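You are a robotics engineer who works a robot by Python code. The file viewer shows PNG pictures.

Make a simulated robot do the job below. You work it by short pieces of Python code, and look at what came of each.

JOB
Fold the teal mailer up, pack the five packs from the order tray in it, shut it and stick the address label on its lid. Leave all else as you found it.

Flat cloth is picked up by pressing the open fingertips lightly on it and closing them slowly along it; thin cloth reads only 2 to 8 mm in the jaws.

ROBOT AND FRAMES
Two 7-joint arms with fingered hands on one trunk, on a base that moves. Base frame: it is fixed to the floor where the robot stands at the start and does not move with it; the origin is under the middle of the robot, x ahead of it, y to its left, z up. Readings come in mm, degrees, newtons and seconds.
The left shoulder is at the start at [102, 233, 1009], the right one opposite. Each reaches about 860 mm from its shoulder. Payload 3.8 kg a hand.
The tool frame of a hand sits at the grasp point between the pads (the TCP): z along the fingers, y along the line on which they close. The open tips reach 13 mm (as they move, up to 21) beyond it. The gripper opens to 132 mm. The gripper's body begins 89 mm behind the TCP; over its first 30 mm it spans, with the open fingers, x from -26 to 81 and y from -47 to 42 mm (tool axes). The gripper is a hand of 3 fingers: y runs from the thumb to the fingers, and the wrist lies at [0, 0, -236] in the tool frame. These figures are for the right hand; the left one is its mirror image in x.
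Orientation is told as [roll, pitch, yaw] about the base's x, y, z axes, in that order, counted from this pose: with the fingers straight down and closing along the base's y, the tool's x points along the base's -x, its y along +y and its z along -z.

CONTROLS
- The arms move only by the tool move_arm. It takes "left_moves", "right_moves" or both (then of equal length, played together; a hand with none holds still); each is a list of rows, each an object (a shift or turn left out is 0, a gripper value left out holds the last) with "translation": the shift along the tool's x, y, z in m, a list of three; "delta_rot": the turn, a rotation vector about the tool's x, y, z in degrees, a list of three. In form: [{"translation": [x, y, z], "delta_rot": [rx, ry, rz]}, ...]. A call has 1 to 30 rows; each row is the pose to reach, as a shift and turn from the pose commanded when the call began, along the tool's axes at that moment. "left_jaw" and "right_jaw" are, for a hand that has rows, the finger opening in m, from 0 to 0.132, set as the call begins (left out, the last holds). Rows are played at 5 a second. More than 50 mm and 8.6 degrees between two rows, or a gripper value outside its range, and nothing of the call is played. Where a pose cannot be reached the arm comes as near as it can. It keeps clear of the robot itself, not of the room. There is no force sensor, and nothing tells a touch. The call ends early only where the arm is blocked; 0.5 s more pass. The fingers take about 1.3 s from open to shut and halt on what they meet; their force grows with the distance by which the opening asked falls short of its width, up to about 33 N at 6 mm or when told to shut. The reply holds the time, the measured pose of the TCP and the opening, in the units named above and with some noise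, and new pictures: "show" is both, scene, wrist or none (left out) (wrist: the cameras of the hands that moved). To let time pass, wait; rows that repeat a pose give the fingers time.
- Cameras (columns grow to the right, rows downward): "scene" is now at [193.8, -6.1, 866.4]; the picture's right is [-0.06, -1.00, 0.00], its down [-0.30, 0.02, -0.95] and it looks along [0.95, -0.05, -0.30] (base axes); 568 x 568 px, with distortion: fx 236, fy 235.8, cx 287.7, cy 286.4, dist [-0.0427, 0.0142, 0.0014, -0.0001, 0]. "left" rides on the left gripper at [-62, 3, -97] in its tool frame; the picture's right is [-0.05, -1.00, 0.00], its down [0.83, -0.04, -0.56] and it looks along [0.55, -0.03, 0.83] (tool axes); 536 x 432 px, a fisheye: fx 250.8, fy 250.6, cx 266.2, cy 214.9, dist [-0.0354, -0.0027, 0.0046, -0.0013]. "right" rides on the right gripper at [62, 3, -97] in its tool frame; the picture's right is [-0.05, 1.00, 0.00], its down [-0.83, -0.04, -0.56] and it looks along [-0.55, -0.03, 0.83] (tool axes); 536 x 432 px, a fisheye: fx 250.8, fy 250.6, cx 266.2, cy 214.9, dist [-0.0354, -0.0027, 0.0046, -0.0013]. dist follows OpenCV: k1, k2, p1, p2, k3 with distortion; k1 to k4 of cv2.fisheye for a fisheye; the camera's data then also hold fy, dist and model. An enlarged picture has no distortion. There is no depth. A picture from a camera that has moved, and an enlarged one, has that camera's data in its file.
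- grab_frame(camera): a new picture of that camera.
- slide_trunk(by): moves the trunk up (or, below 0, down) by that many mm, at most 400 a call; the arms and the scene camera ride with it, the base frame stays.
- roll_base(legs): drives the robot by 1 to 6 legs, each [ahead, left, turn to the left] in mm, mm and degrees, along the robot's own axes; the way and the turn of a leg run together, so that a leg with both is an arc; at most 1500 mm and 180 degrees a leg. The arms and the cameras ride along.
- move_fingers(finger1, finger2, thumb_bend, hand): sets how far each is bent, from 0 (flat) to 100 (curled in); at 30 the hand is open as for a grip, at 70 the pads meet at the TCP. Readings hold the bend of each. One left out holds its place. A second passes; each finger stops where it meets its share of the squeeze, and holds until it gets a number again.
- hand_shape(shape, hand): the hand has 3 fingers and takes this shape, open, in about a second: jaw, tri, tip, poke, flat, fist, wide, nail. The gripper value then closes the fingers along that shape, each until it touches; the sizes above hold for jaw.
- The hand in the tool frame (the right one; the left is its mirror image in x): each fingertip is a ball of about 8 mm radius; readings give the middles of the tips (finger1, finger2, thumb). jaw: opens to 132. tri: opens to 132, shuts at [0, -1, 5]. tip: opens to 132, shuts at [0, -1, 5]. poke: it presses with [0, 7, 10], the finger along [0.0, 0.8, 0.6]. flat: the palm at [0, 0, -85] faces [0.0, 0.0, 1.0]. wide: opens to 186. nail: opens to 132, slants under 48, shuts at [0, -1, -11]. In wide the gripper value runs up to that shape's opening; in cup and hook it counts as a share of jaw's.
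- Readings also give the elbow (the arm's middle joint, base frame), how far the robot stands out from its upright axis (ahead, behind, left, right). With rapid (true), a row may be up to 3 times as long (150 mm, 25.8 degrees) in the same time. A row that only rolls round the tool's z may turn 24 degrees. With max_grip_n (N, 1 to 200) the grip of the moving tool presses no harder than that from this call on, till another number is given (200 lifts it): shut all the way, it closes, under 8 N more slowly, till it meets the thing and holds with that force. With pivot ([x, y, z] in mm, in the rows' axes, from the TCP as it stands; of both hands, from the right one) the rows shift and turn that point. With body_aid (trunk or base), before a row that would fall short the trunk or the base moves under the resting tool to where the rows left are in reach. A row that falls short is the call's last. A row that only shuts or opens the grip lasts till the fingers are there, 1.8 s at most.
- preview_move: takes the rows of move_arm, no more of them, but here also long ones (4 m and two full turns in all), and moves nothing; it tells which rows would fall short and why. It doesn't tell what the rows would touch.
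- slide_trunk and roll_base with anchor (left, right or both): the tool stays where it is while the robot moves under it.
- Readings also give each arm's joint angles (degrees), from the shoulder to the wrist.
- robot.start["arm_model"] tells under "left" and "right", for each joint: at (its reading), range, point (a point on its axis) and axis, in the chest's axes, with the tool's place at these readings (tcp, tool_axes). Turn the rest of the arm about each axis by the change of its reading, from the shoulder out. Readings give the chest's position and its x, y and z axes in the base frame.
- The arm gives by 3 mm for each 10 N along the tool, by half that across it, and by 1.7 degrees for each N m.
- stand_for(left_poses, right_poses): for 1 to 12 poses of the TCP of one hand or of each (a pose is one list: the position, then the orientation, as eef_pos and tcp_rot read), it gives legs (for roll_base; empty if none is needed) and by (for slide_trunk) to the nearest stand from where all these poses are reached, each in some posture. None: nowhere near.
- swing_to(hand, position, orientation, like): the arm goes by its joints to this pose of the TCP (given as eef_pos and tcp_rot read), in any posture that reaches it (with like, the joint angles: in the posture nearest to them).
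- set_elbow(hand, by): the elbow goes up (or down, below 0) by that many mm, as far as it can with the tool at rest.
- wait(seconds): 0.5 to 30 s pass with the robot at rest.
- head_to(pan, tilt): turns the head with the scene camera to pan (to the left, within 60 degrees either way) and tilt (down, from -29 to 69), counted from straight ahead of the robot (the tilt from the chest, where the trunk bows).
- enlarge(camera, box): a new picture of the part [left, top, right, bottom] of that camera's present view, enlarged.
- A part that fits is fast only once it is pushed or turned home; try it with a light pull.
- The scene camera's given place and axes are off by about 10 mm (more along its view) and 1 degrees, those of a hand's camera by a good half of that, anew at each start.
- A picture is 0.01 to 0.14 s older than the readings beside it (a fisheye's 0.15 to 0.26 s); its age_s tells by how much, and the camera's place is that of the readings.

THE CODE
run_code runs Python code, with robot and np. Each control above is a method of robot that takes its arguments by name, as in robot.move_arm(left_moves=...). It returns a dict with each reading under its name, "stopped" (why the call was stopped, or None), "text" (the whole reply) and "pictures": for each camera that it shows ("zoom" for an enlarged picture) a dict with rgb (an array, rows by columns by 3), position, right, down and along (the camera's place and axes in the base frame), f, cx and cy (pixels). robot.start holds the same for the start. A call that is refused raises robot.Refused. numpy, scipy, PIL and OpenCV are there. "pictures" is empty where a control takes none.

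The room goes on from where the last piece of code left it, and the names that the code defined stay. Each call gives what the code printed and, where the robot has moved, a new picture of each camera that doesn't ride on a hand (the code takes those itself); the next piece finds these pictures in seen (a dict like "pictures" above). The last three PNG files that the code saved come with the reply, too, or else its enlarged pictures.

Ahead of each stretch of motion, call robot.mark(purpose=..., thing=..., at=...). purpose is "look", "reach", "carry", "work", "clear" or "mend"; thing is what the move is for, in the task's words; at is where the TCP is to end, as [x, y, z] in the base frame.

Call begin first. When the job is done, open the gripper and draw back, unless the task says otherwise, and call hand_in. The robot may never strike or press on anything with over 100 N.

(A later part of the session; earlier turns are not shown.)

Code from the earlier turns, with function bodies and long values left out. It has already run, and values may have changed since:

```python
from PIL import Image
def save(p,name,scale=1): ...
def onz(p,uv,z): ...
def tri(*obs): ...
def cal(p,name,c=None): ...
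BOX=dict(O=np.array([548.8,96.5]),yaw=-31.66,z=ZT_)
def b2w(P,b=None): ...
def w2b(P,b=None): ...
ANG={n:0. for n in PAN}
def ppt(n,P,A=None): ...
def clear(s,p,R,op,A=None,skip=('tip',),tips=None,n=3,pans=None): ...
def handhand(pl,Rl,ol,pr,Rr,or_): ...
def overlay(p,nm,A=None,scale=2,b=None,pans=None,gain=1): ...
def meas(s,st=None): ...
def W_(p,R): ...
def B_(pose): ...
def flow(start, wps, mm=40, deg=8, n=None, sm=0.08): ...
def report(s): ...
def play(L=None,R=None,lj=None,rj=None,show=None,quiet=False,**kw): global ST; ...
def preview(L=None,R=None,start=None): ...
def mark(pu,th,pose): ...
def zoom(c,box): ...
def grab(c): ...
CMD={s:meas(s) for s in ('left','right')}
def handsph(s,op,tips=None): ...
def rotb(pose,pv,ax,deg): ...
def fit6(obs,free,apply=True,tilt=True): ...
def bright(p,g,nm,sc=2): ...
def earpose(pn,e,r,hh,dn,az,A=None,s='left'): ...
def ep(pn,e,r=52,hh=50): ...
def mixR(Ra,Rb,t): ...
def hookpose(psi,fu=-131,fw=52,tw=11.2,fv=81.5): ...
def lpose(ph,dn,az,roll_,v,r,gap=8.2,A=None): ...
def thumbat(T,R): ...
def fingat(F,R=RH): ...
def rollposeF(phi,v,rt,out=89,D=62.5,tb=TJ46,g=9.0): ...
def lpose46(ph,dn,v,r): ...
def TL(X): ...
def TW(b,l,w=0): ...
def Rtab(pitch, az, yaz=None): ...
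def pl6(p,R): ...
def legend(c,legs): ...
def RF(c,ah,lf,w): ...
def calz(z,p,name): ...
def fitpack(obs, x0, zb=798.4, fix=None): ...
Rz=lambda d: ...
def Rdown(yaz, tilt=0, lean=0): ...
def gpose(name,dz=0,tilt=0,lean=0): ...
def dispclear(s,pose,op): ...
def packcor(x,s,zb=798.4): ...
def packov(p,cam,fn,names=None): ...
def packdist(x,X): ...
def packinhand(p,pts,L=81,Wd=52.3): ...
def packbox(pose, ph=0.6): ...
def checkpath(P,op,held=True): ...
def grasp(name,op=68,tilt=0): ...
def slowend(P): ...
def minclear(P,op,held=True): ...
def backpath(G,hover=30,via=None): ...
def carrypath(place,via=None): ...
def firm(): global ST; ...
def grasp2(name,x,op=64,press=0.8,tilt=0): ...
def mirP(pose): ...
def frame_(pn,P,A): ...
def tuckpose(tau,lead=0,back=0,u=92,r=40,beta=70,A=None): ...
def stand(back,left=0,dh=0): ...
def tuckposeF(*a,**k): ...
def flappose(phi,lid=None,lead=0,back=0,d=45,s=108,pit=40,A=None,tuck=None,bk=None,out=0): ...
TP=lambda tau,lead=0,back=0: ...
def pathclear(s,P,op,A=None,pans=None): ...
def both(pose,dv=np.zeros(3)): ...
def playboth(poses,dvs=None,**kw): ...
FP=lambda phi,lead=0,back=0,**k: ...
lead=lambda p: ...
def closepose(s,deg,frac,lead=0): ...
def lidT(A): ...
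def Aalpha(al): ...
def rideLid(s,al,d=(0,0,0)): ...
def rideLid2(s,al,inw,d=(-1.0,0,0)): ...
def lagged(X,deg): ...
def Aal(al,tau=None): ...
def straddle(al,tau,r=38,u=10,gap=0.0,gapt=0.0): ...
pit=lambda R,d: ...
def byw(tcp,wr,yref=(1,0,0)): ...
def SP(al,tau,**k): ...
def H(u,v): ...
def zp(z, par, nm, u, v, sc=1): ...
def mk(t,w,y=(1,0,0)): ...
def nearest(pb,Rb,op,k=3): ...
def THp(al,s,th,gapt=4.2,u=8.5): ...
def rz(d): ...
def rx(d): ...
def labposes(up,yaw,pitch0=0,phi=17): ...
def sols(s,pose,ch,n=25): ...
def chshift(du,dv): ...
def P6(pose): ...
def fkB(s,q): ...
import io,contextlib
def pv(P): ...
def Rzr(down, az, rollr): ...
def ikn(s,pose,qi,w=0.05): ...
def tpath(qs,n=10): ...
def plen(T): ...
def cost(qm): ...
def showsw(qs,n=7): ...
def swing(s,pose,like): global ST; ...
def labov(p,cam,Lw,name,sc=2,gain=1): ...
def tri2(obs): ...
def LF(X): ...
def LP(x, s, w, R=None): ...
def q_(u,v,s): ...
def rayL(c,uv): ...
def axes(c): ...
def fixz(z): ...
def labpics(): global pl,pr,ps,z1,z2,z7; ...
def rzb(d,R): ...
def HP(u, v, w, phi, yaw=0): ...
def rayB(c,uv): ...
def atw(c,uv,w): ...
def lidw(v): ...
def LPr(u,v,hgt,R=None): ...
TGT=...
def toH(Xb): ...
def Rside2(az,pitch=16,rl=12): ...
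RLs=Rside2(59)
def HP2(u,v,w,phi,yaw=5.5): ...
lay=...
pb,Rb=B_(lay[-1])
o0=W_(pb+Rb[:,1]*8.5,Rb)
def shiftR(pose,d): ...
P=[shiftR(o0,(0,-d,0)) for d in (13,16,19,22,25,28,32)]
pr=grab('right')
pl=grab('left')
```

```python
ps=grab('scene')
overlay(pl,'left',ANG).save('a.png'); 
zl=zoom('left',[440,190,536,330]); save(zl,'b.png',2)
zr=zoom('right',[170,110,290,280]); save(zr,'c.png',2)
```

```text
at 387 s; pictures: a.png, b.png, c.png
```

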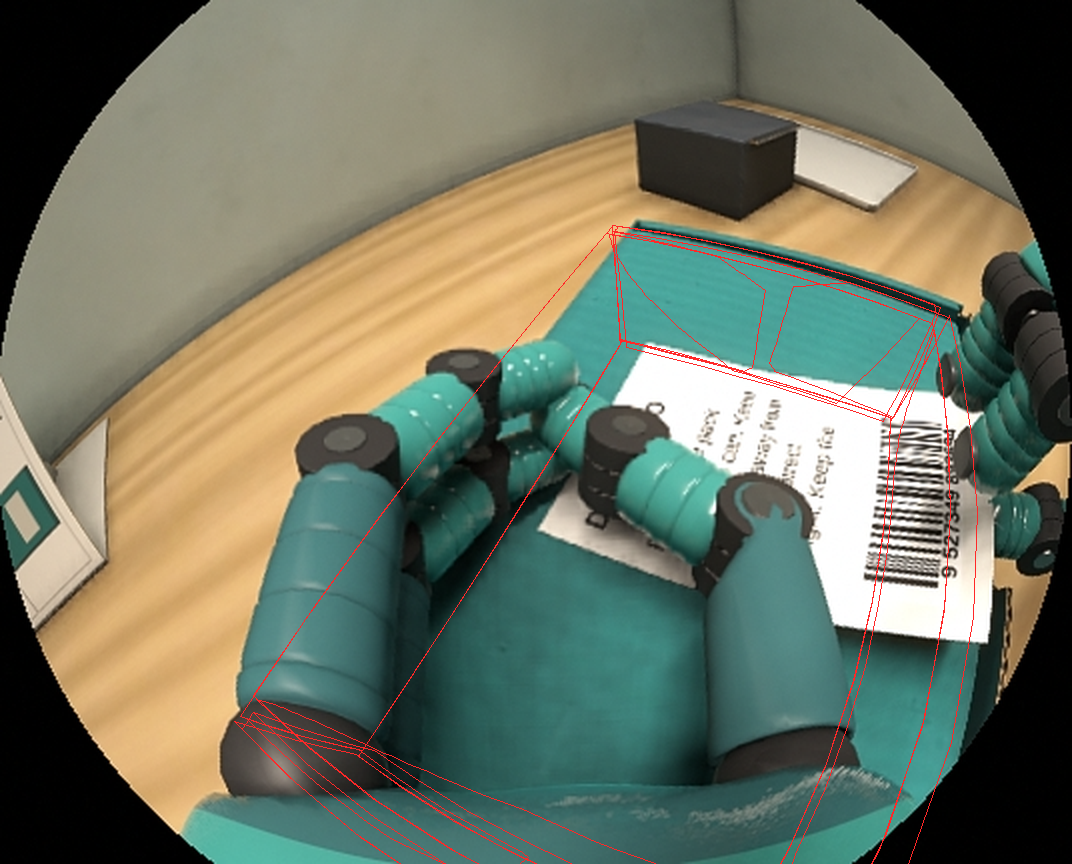

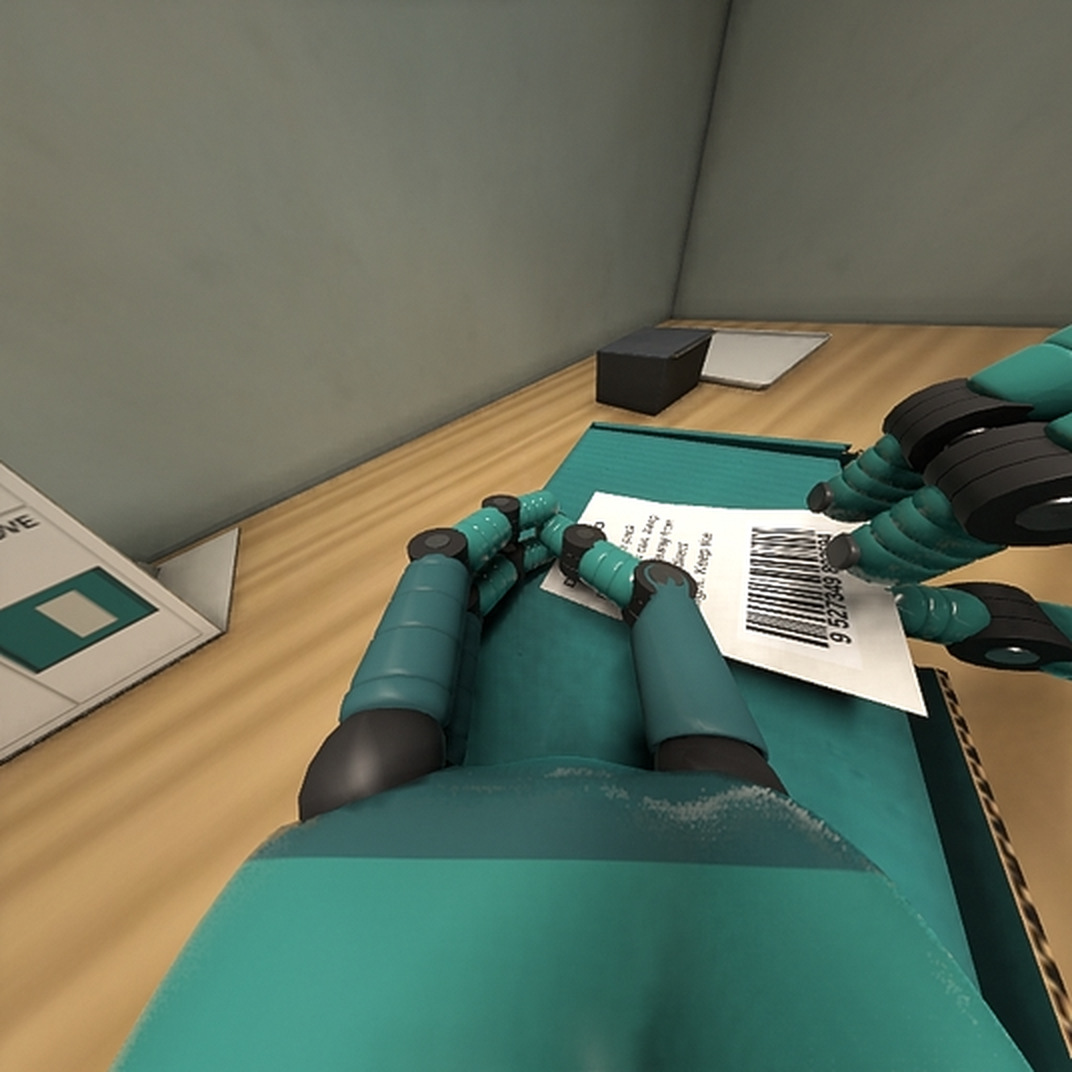

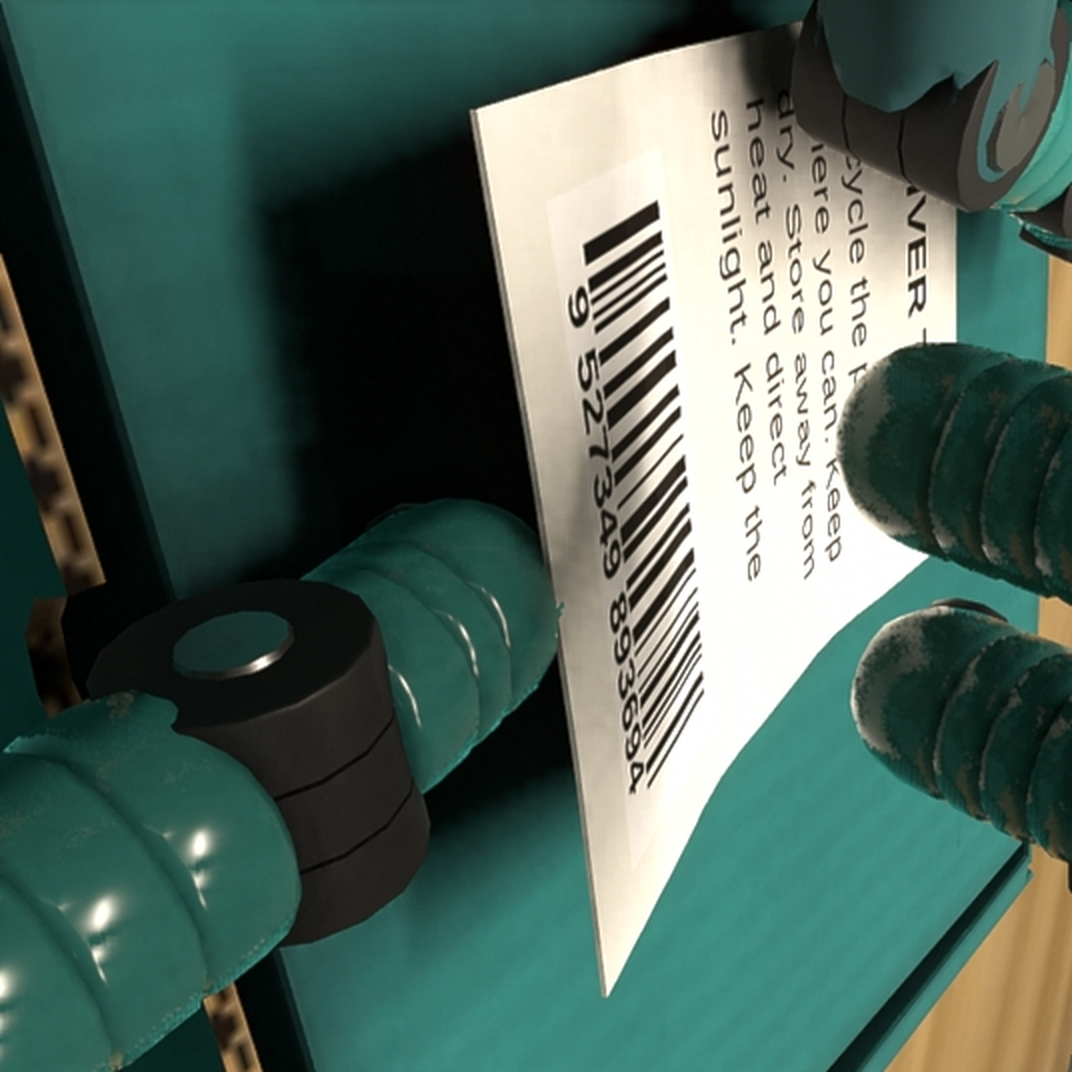

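```python
pr=grab('right'); pl=grab('left'); ps=grab('scene')
z1=zoom('scene',[195,285,265,360]); z2=zoom('scene',[320,285,390,360])
Image.fromarray(np.clip(np.hstack([z1['rgb'],z2['rgb']])*1.6,0,255).astype(np.uint8)).save('a.png')
save(pl,'b.png',2); save(pr,'c.png',2)
report('right'); report('left')
```

```text
right tcp [  1.   10.1 113. ] off [ 1.  -0.1  0.7] rot off [ 0.4  0.  -0.1] grip 22.4 q [71, 31, -76, 110, 8, -87, 94] tips [[-11.7, 22.2, 125.9], [12.0, 25.9, 125.9], [0.6, 3.1, 94.2]]
  left tcp [-15.9 119.8  99.3] off [-4.4 -1.9  7.7] rot off [ 0.2 -0.6 -0.1] grip 0.0 q [53, 33, -43, 67, -62, 30, -172] tips [[-10.6, 123.7, 110.0], [-17.1, 122.8, 87.6], [-13.1, 118.3, 98.4]]
at 390 s; pictures: a.png, b.png, c.png
```

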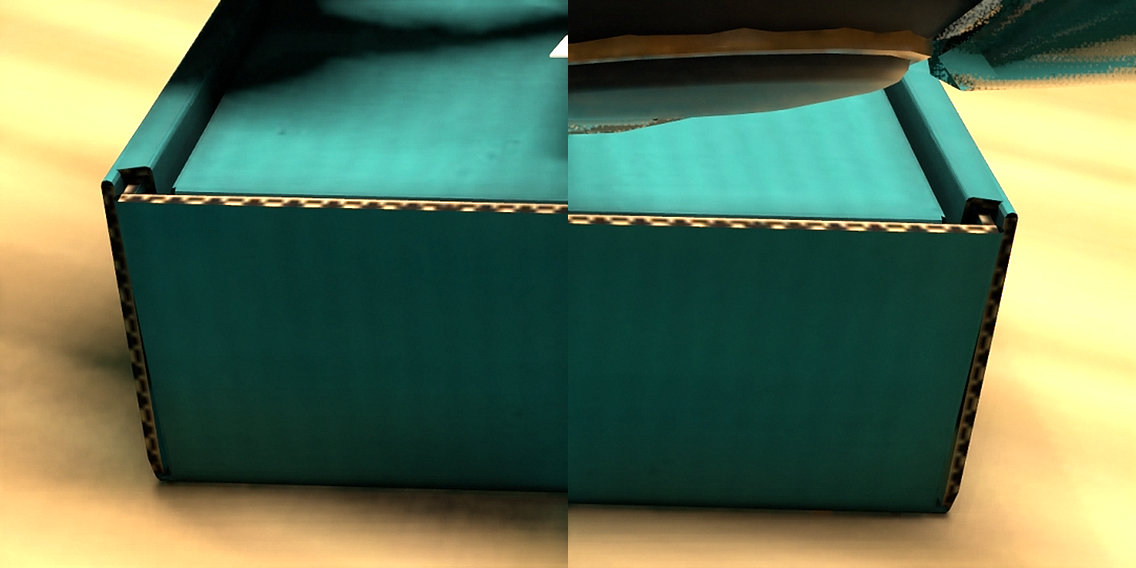

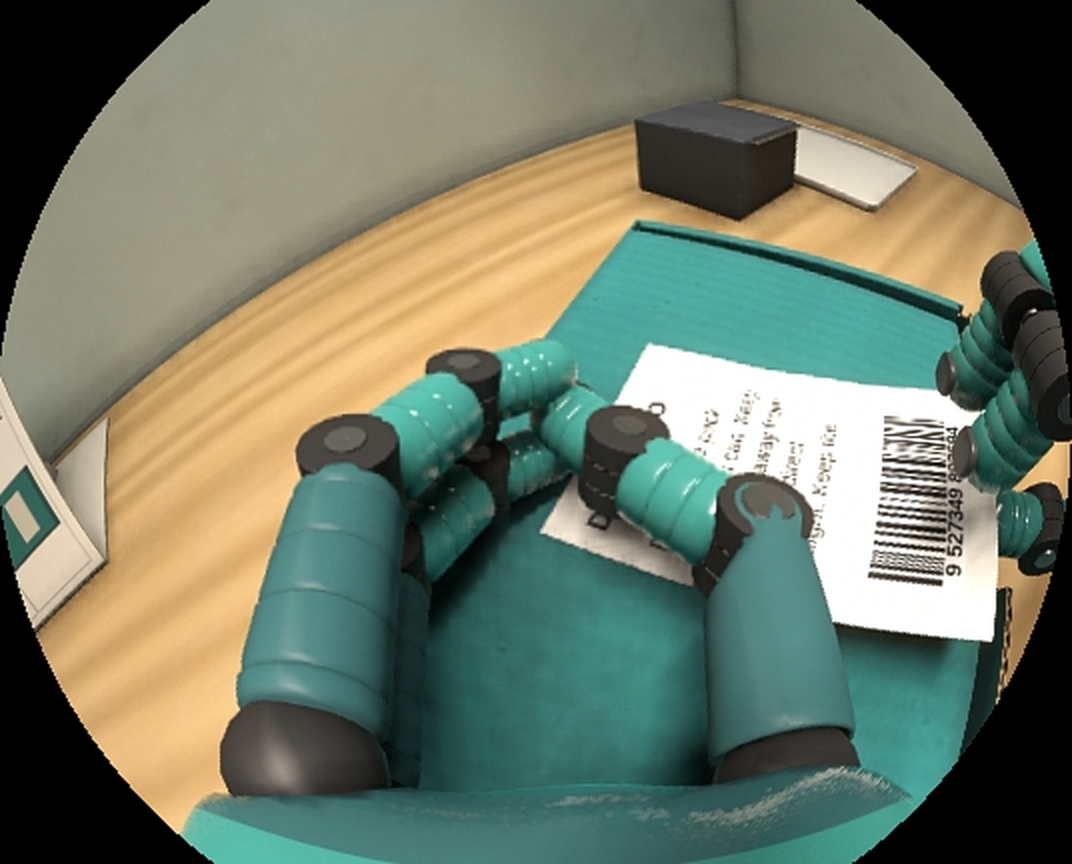

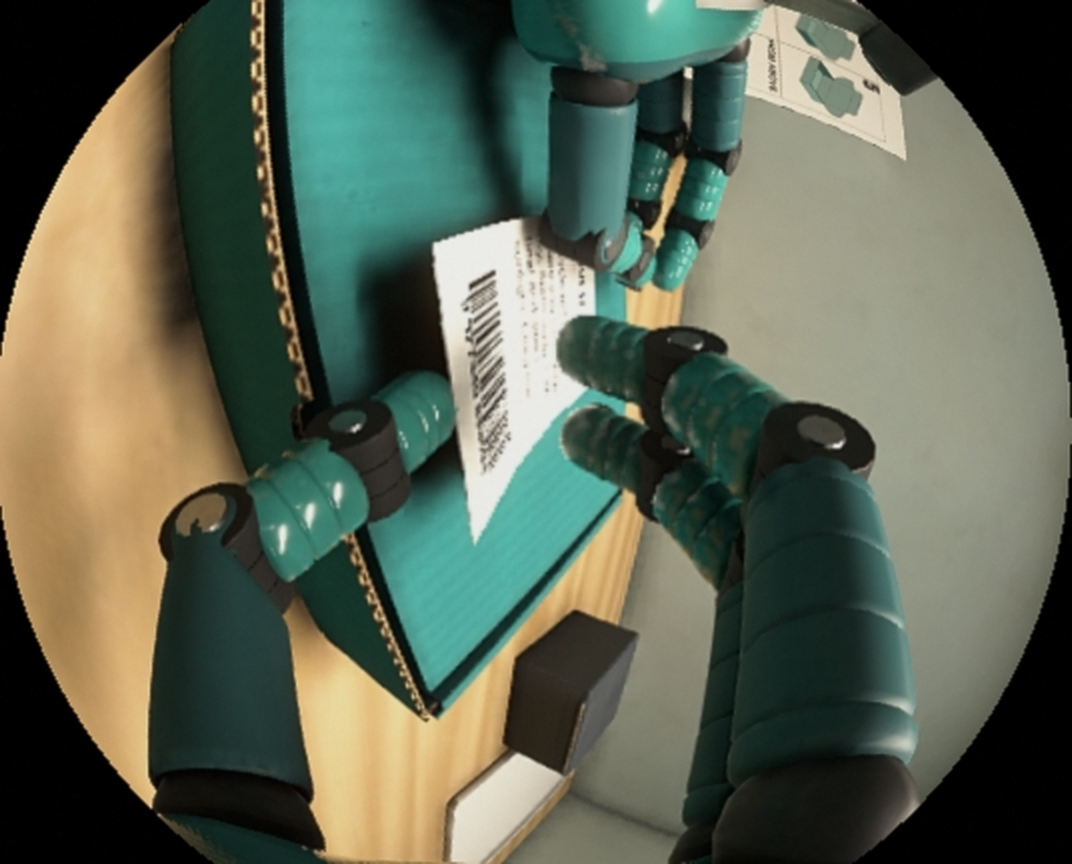

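```python
obs=[(ps,'scene','front',(-123.5,-75.5,0),zp(z1,ps,'scene',118,202)),(ps,'scene','front',(123.5,-75.5,0),zp(z2,ps,'scene',429,233)),
     (ps,'scene','base',(-126.5,0,0),zp(z1,ps,'scene',156,479)),(ps,'scene','base',(126.5,0,0),zp(z2,ps,'scene',383,511)),
     (ps,'scene','lid',(-115.5,399,0),zp(z1,ps,'scene',174,188)),(ps,'scene','lid',(115.5,399,0),zp(z2,ps,'scene',375,218)),
     (pl,'left','lid',(115.5,239.5,0),H(633,229)),(pr,'right','front',(123.5,-75.5,0),H(428,716))]
Bold=dict(BOX)
fit6(obs,['lid'],apply=True,tilt=False)
cL=cal(pl,'left'); cR=cal(pr,'right')
for nm,uv in [('far-left',(541,533)),('far-right',(649,345))]: print(nm,[w2b(onz(cL,H(*uv),796.4+w)).round(1) for w in (76,78)])
print('lid back right',w2b(onz(cL,H(633,229),796.4+79.5)).round(1),'back edge',w2b(onz(cL,H(551,337),796.4+79.5)).round(1),'front edge',w2b(onz(cL,H(965,730),796.4+73)).round(1))
X=tri((cL,H(993,638)),(cR,H(433,242))); print('near-left',X, w2b(np.array(X[0] if isinstance(X,tuple) else X)).round(1))
report('right'); report('left'); print(ppt('lid',np.array([0,399,0.])),ppt('tuck',np.array([0,467.5,0.])))
overlay(pl,'left',ANG).save('b.png'); overlay(pr,'right',ANG).save('c.png')
```

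```text
d [  2.4 -12.8  -0. ] rot u,v,w [ 0.   -0.    0.24] {'lid': np.float64(92.6)} res mm [1.  1.6 1.2 1.5 0.3 0.3 1.9 2.7]
far-left [array([[-35.5, 131.9,  76. ]]), array([[-36.4, 131.1,  78. ]])]
far-right [array([[ 43.8, 131.1,  76. ]]), array([[ 41.6, 130.3,  78. ]])]
lid back right [[119.5 163.9  79.5]] back edge [[ 32.7 163.6  79.5]] front edge [[-50.7   0.4  73. ]]
near-left (array([608.3,  -2.9, 897. ]), [1.9, 1.9]) [-39.1  16.7 100.6]
  right tcp [ -1.7  22.9 113. ] off [ 1.  -0.1  0.7] rot off [ 0.4  0.  -0.1] grip 22.4 q [71, 31, -76, 110, 8, -87, 94] tips [[-14.3, 35.1, 125.9], [9.4, 38.7, 125.9], [-2.1, 16.0, 94.2]]
  left tcp [-18.1 132.7  99.3] off [-4.4 -1.9  7.7] rot off [ 0.2 -0.6 -0.1] grip 0.0 q [53, 33, -43, 67, -62, 30, -172] tips [[-12.8, 136.6, 110.0], [-19.3, 135.7, 87.6], [-15.3, 131.1, 98.4]]
[ 0.          3.59756379 72.22390014] [ 0.         -1.87709349  2.43362862]
at 390 s; pictures: b.png, c.png
```

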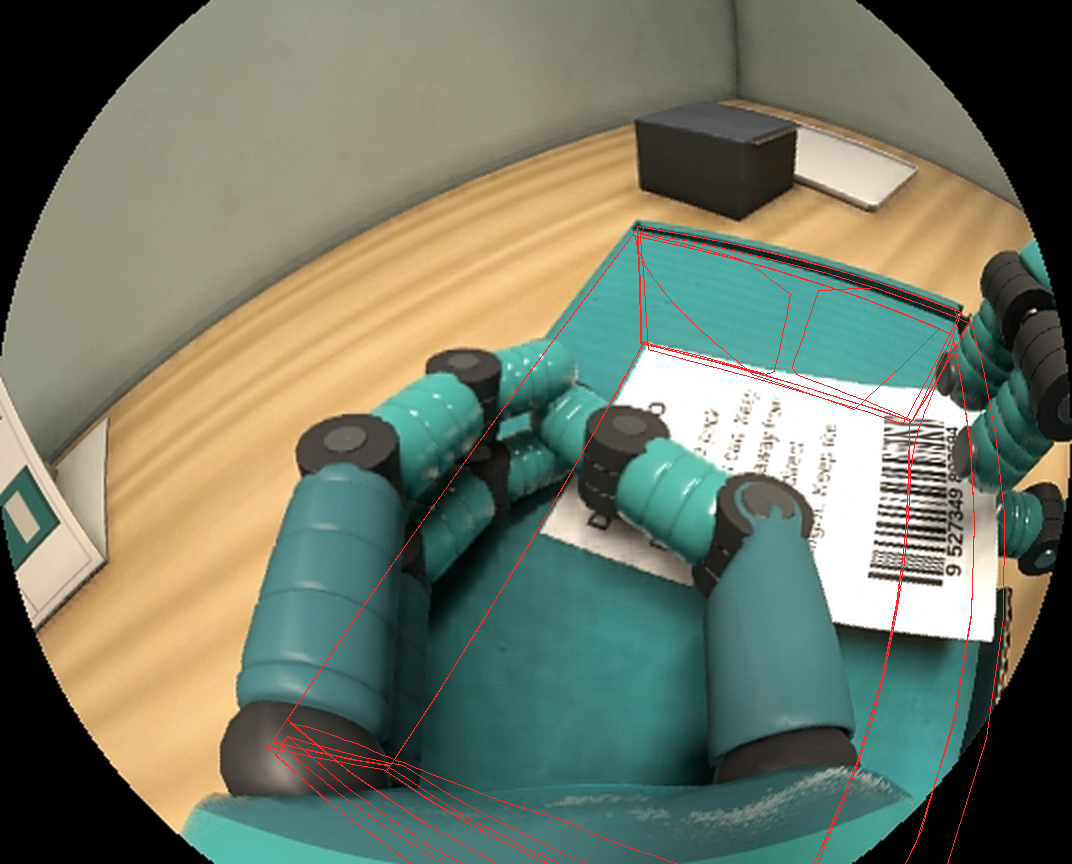

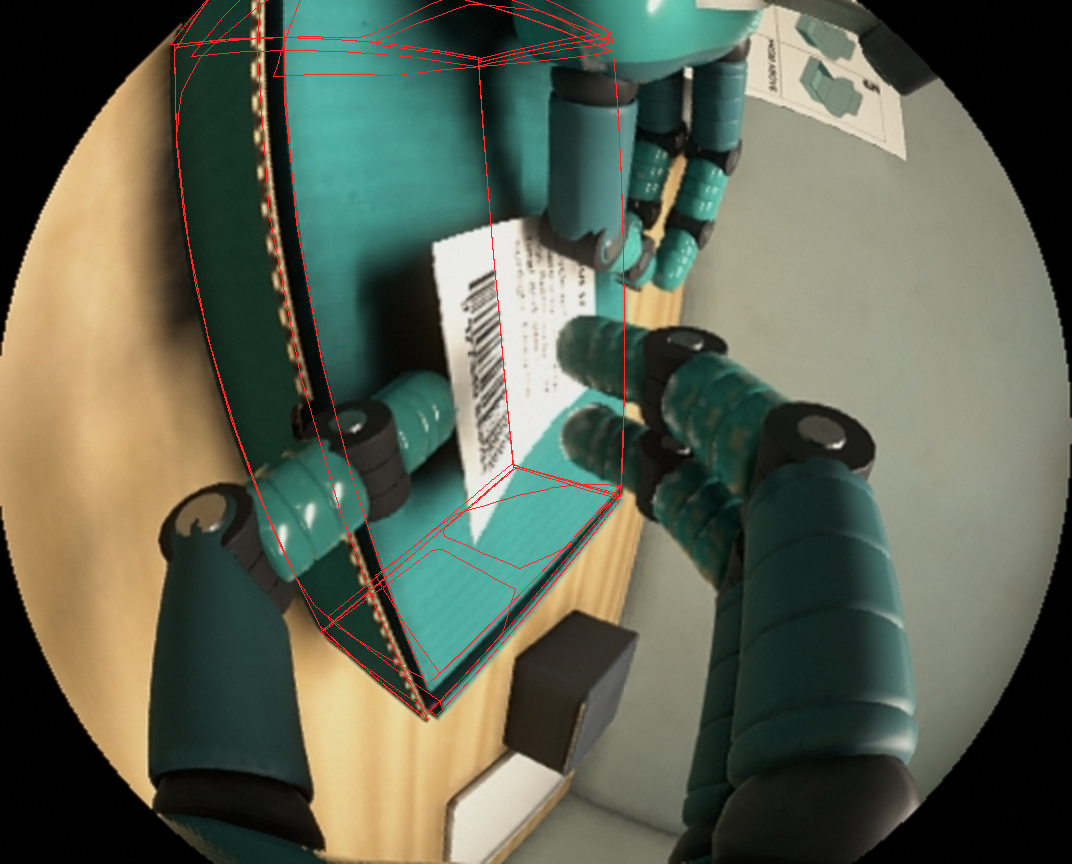

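```python
def lidw(v): return 79.5-(163-v)*np.sin(np.radians(2.6))
TGT=b2w(np.array([[-38.3,139.7,lidw(139.7)],[38.3,139.7,lidw(139.7)],[38.3,26.3,lidw(26.3)],[-38.3,26.3,lidw(26.3)]]))
oL=np.array([-5.3,-1.6,2.6])
r1=shiftR(CMD['right'],(0,11,-5)); pb,Rb=B_(r1); pbm=pb+[1,0,0.7]
print(clear('right',pbm,Rb,22,ANG,skip=(),n=3))
for az in (59,66,72,78):
  for uu,vv in ((-18,78),(-26,78),(-26,70)):
    R=Rside2(az); ps_=LPr(uu,vv,8,R); pa=B_(ps_)[0]+oL
    S,N=handsph('left',0); X=pa+S[:,:3]@R.T; th=[i for i,n in enumerate(N) if n.startswith('th')]
    b=io.StringIO()
    with contextlib.redirect_stdout(b): preview(L=flow(CMD['left'],[LPr(-20,130,28,RLs),LPr(uu,vv,30,R),ps_],n=10))
    print(az,uu,vv,handhand(pa,R,0,pbm,Rb,22),'thumb PIP',X[th[5]].round(),'DIP',X[th[2]].round(),b.getvalue()[:70].split('\n')[0])
```

```text
[(5.7, 'front', 'thm'), (7.0, 'lid', 'thtip'), (11.4, 'tuck', 'thd')]
59 -18 78 (8.3, 'thm', 'thtip') thumb PIP [-34.  23.  99.] DIP [-19.  51.  95.] every row is in reach
59 -26 78 (12.6, 'thd', 'f1tip') thumb PIP [-42.  23.  99.] DIP [-27.  51.  95.] every row is in reach
59 -26 70 (12.2, 'thd', 'thtip') thumb PIP [-42.  15.  99.] DIP [-27.  43.  95.] every row is in reach
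66 -18 78 (11.0, 'thd', 'f1tip') thumb PIP [-40.  26.  99.] DIP [-22.  51.  95.] every row is in reach
66 -26 78 (14.3, 'thd', 'f1tip') thumb PIP [-48.  26.  99.] DIP [-30.  51.  95.] every row is in reach
66 -26 70 (13.3, 'thd', 'f1tip') thumb PIP [-48.  18.  99.] DIP [-30.  43.  95.] every row is in reach
72 -18 78 (12.0, 'thd', 'f1tip') thumb PIP [-46.  28.  99.] DIP [-25.  51.  95.] every row is in reach
72 -26 78 (15.4, 'thd', 'f1tip') thumb PIP [-54.  28.  99.] DIP [-33.  51.  95.] every row is in reach
72 -26 70 (14.0, 'thd', 'f1tip') thumb PIP [-54.  20.  99.] DIP [-33.  43.  95.] every row is in reach
78 -18 78 (13.2, 'thd', 'f1tip') thumb PIP [-51.  31.  99.] DIP [-28.  52.  95.] left hand would fall short: row 9, 10 (row 9: joint 7 at its end (1 is
78 -26 78 (16.2, 'thd', 'f1tip') thumb PIP [-59.  31.  99.] DIP [-36.  52.  95.] left hand would fall short: row 9, 10 (row 9: joint 7 at its end (1 is
78 -26 70 (13.5, 'f1tip', 'f1tip') thumb PIP [-59.  23.  99.] DIP [-36.  44.  95.] left hand would fall short: row 9, 10 (row 9: joint 7 at its end (1 is
at 395 s; pictures: scene
```

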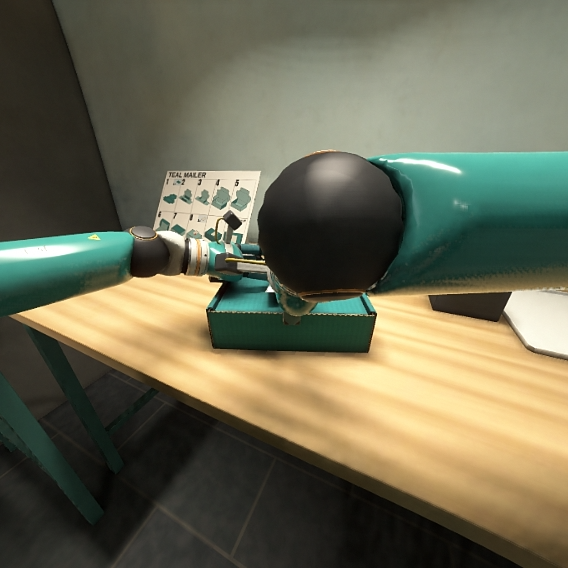

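```python
RL2=Rside2(71)
PLl=flow(CMD['left'],[LPr(-21,134,24,RLs),LPr(-24,108,34,Rside2(66)),LPr(-24,87,30,RL2)],n=9)
PRr=[CMD['right']]*3+flow(CMD['right'],[r1],n=6)
print(min(handhand(B_(a)[0]+oL,B_(a)[1],0,*B_(b),22)[0] for a,b in zip(PLl,PRr)))
preview(L=PLl,R=PRr)
mark('mend','address label',PRr[-1])
play(L=PLl,R=PRr)
pr=grab('right'); pl=grab('left'); ps=grab('scene'); labov(pl,'left',TGT,'a.png'); labov(pr,'right',TGT,'b.png'); overlay(pl,'left',ANG).save('c.png')
```

```text
2.8
every row is in reach
left fingertips at the last pose, as now bent (base frame): [[679.0, -23.0, 925.0], [679.0, -15.0, 902.0], [674.0, -19.0, 913.0]]
right fingertips at the last pose, as now bent (base frame): [[639.0, -26.0, 917.0], [642.0, -50.0, 916.0], [619.0, -39.0, 884.0]]
  left tcp [-24.1  85.2 117.3] off [-5.3  0.3  2. ] rot off [-0.1 -0.1 -0. ] grip 0.0 q [50, 34, -35, 73, -65, 45, -172] tips [[-18.0, 87.9, 128.0], [-24.8, 88.3, 105.6], [-21.7, 83.1, 116.3]]
  right tcp [ -2.8  34.6 105.2] off [-0.1  0.6 -2.1] rot off [ 0.2 -0.1 -0.1] grip 21.8 q [71, 30, -76, 108, 8, -85, 94] tips [[-15.4, 46.8, 118.0], [8.3, 50.4, 118.1], [-3.8, 27.0, 85.1]]
at 401 s; pictures: scene, a.png, b.png, c.png
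```

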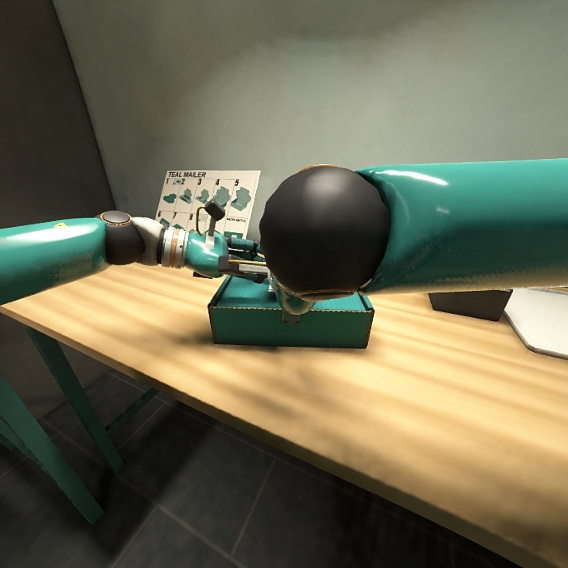

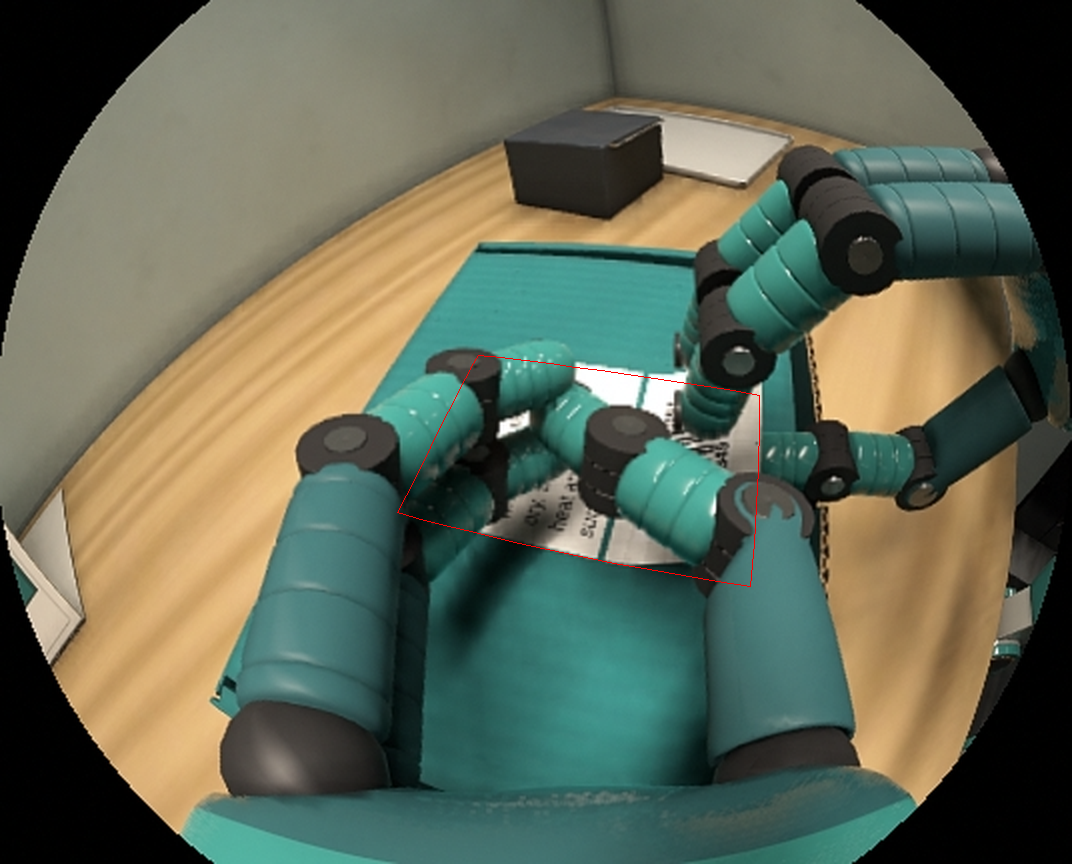

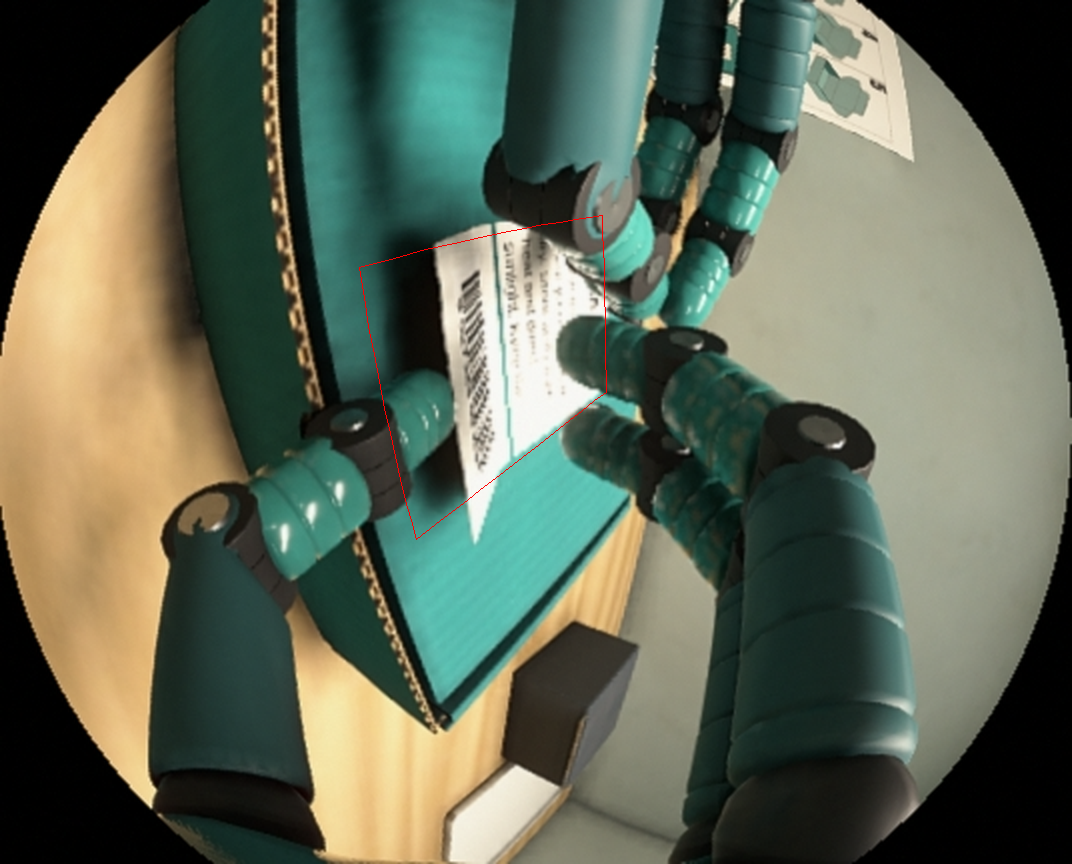

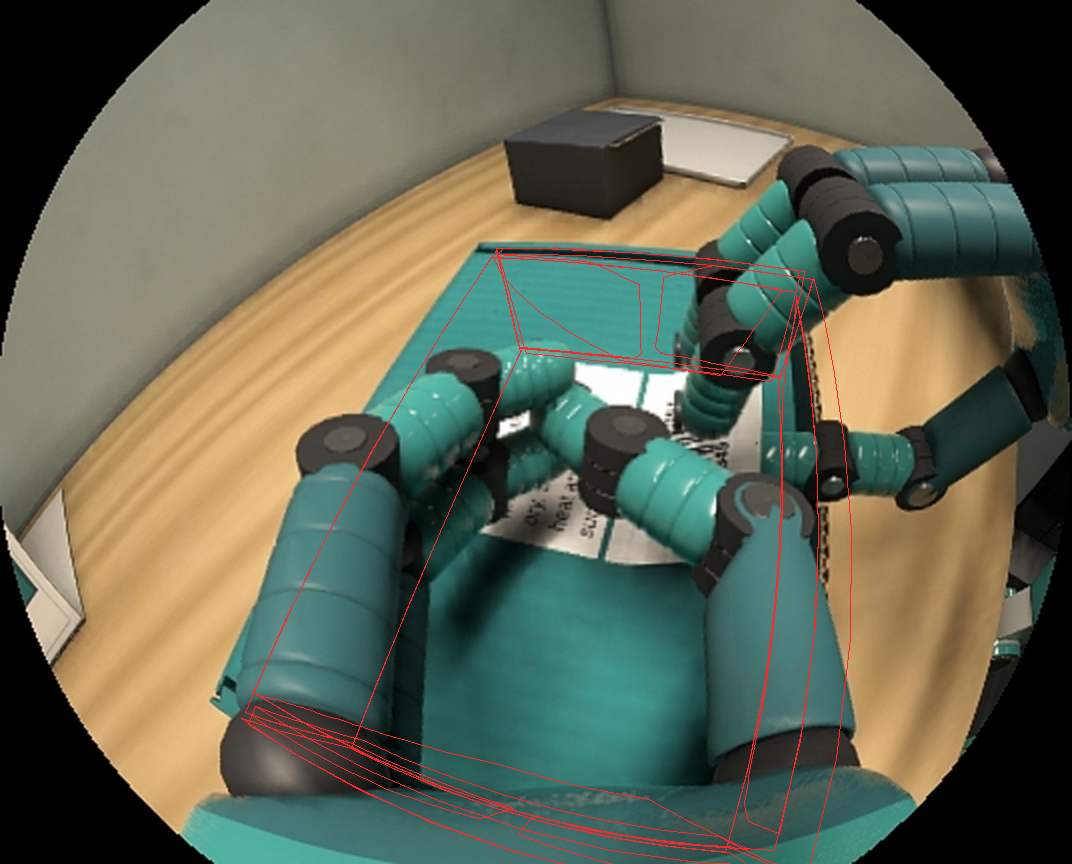

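```python
z1=zoom('scene',[195,285,265,360]); z2=zoom('scene',[320,285,390,360])
Image.fromarray(np.clip(np.hstack([z1['rgb'],z2['rgb']])*1.6,0,255).astype(np.uint8)).save('a.png')
zr=zoom('right',[170,100,300,280]); save(zr,'b.png',2)
zl=zoom('left',[235,160,415,300]); save(zl,'c.png',2)
```

```text
at 405 s; pictures: a.png, b.png, c.png
```

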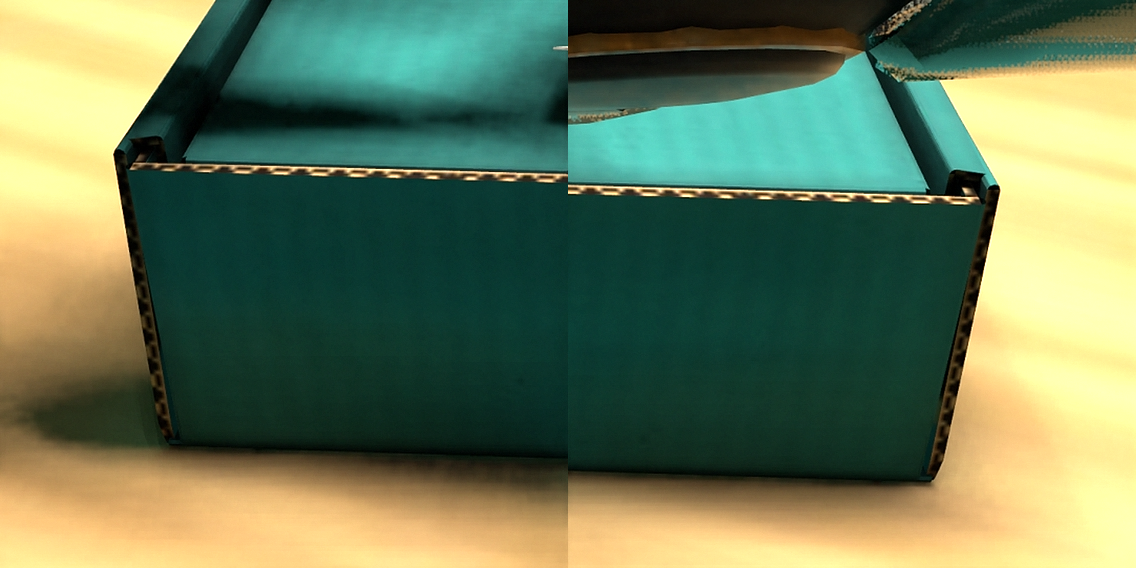

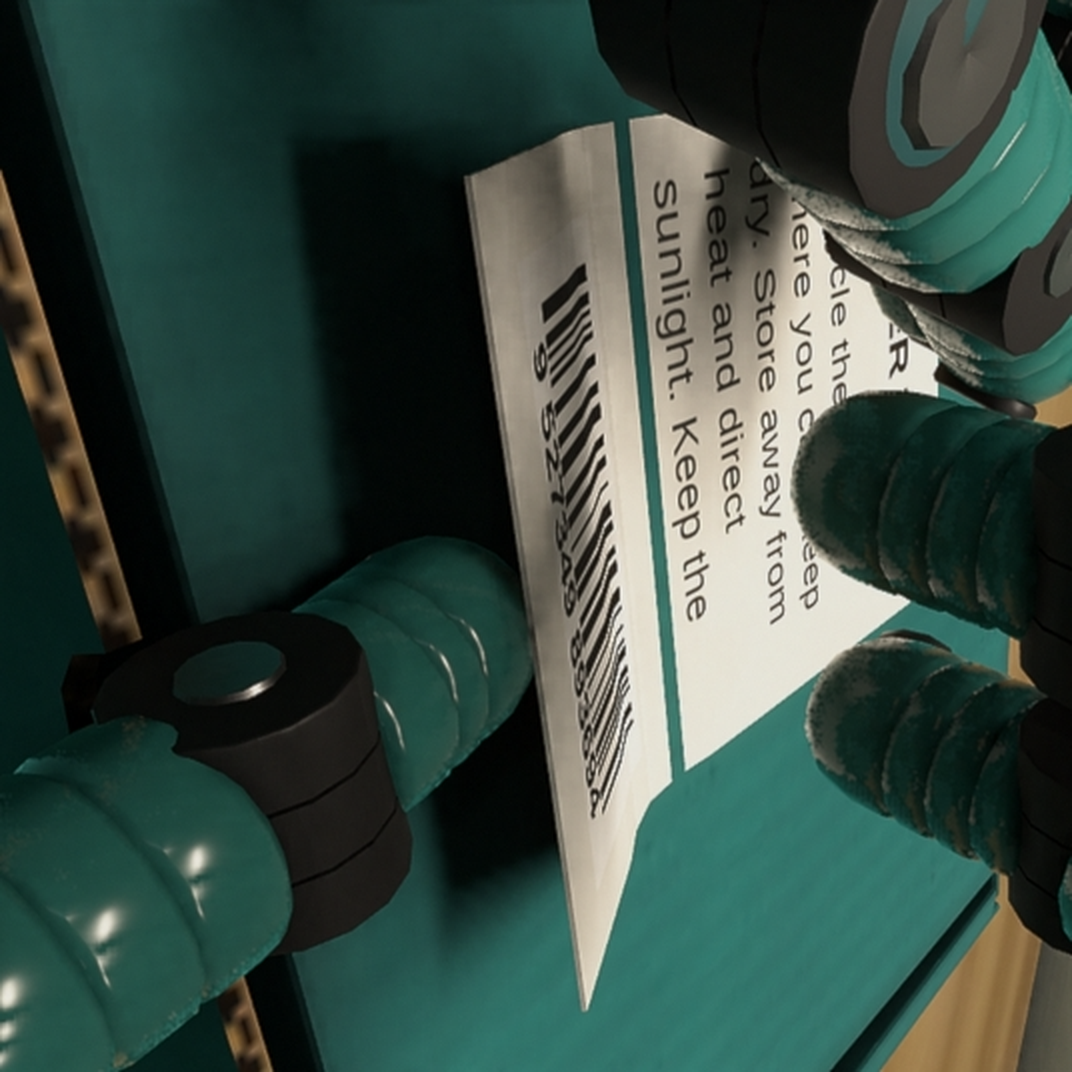

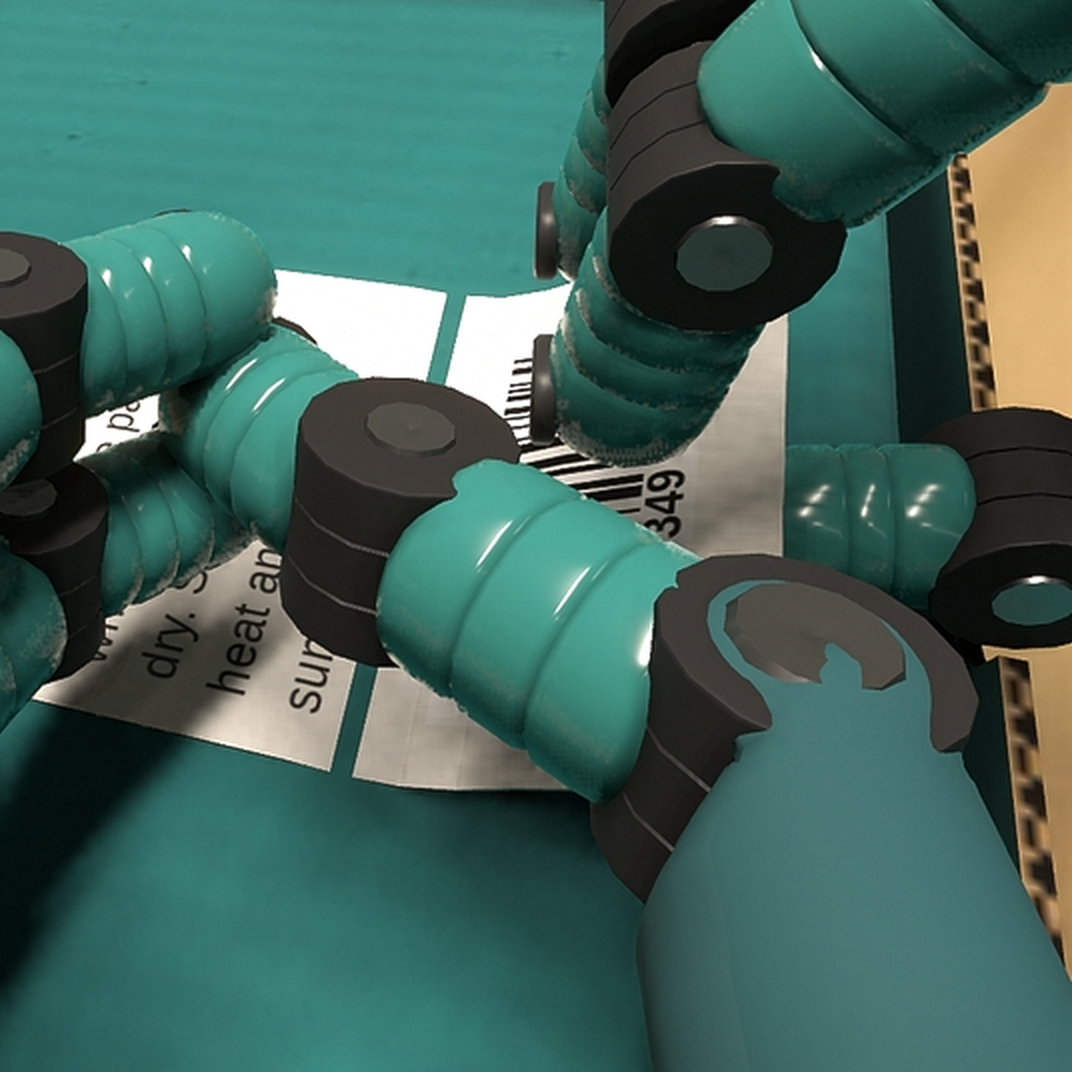

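```python
obs=[(ps,'scene','front',(-123.5,-75.5,0),zp(z1,ps,'scene',129,171)),(ps,'scene','front',(123.5,-75.5,0),zp(z2,ps,'scene',411,204)),
     (ps,'scene','base',(-126.5,0,0),zp(z1,ps,'scene',166,443)),(ps,'scene','base',(126.5,0,0),zp(z2,ps,'scene',368,479)),
     (ps,'scene','lid',(-115.5,399,0),zp(z1,ps,'scene',184,158)),(ps,'scene','lid',(115.5,399,0),zp(z2,ps,'scene',360,190)),
     (pl,'left','lid',(115.5,239.5,0),H(477,251)),(pr,'right','front',(123.5,-75.5,0),H(437,728))]
fit6(obs,['lid'],apply=True,tilt=False)
report('left'); report('right')
P=[LPr(-22,80,hh,RL2) for hh in (20,13,9.5,7)]
print(handhand(B_(P[-1])[0]+oL,RL2,0,*B_(meas('right')),22)); preview(L=P)
mark('work','address label',P[-1])
play(L=P)
pr=grab('right'); pl=grab('left')
TGT=b2w(np.array([[-38.3,139.7,lidw(139.7)],[38.3,139.7,lidw(139.7)],[38.3,26.3,lidw(26.3)],[-38.3,26.3,lidw(26.3)]]))
labov(pl,'left',TGT,'a.png'); labov(pr,'right',TGT,'b.png')
```

```text
d [-0.4 10.2 -0. ] rot u,v,w [ 0.   -0.   -0.43] {'lid': np.float64(92.6)} res mm [1.  1.6 1.2 1.3 0.3 0.2 2.6 4.9]
  left tcp [-23.7  74.8 117.3] off [-5.3  0.2  2. ] rot off [-0.1 -0.1 -0. ] grip 0.0 q [50, 34, -35, 73, -65, 45, -172] tips [[-17.5, 77.6, 128.0], [-24.3, 77.9, 105.6], [-21.2, 72.7, 116.3]]
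  right tcp [ -2.   24.3 105.2] off [-0.1  0.6 -2.1] rot off [ 0.2 -0.1 -0.1] grip 21.8 q [71, 30, -76, 108, 8, -85, 94] tips [[-14.7, 36.5, 118.0], [9.0, 40.2, 118.1], [-2.9, 16.8, 85.1]]
(13.7, 'thm', 'f1tip')
every row is in reach
left fingertips at the last pose, as now bent (base frame): [[682.0, -24.0, 902.0], [682.0, -17.0, 879.0], [677.0, -20.0, 890.0]]
  left tcp [-20.6  77.2  99.1] off [-3.8 -0.7  7.1] rot off [ 0.  -0.1  0.1] grip 0.0 q [44, 19, -12, 68, -88, 61, -173] tips [[-14.5, 80.0, 109.8], [-21.3, 80.4, 87.4], [-18.2, 75.1, 98.1]]
at 409 s; pictures: scene, a.png, b.png
```

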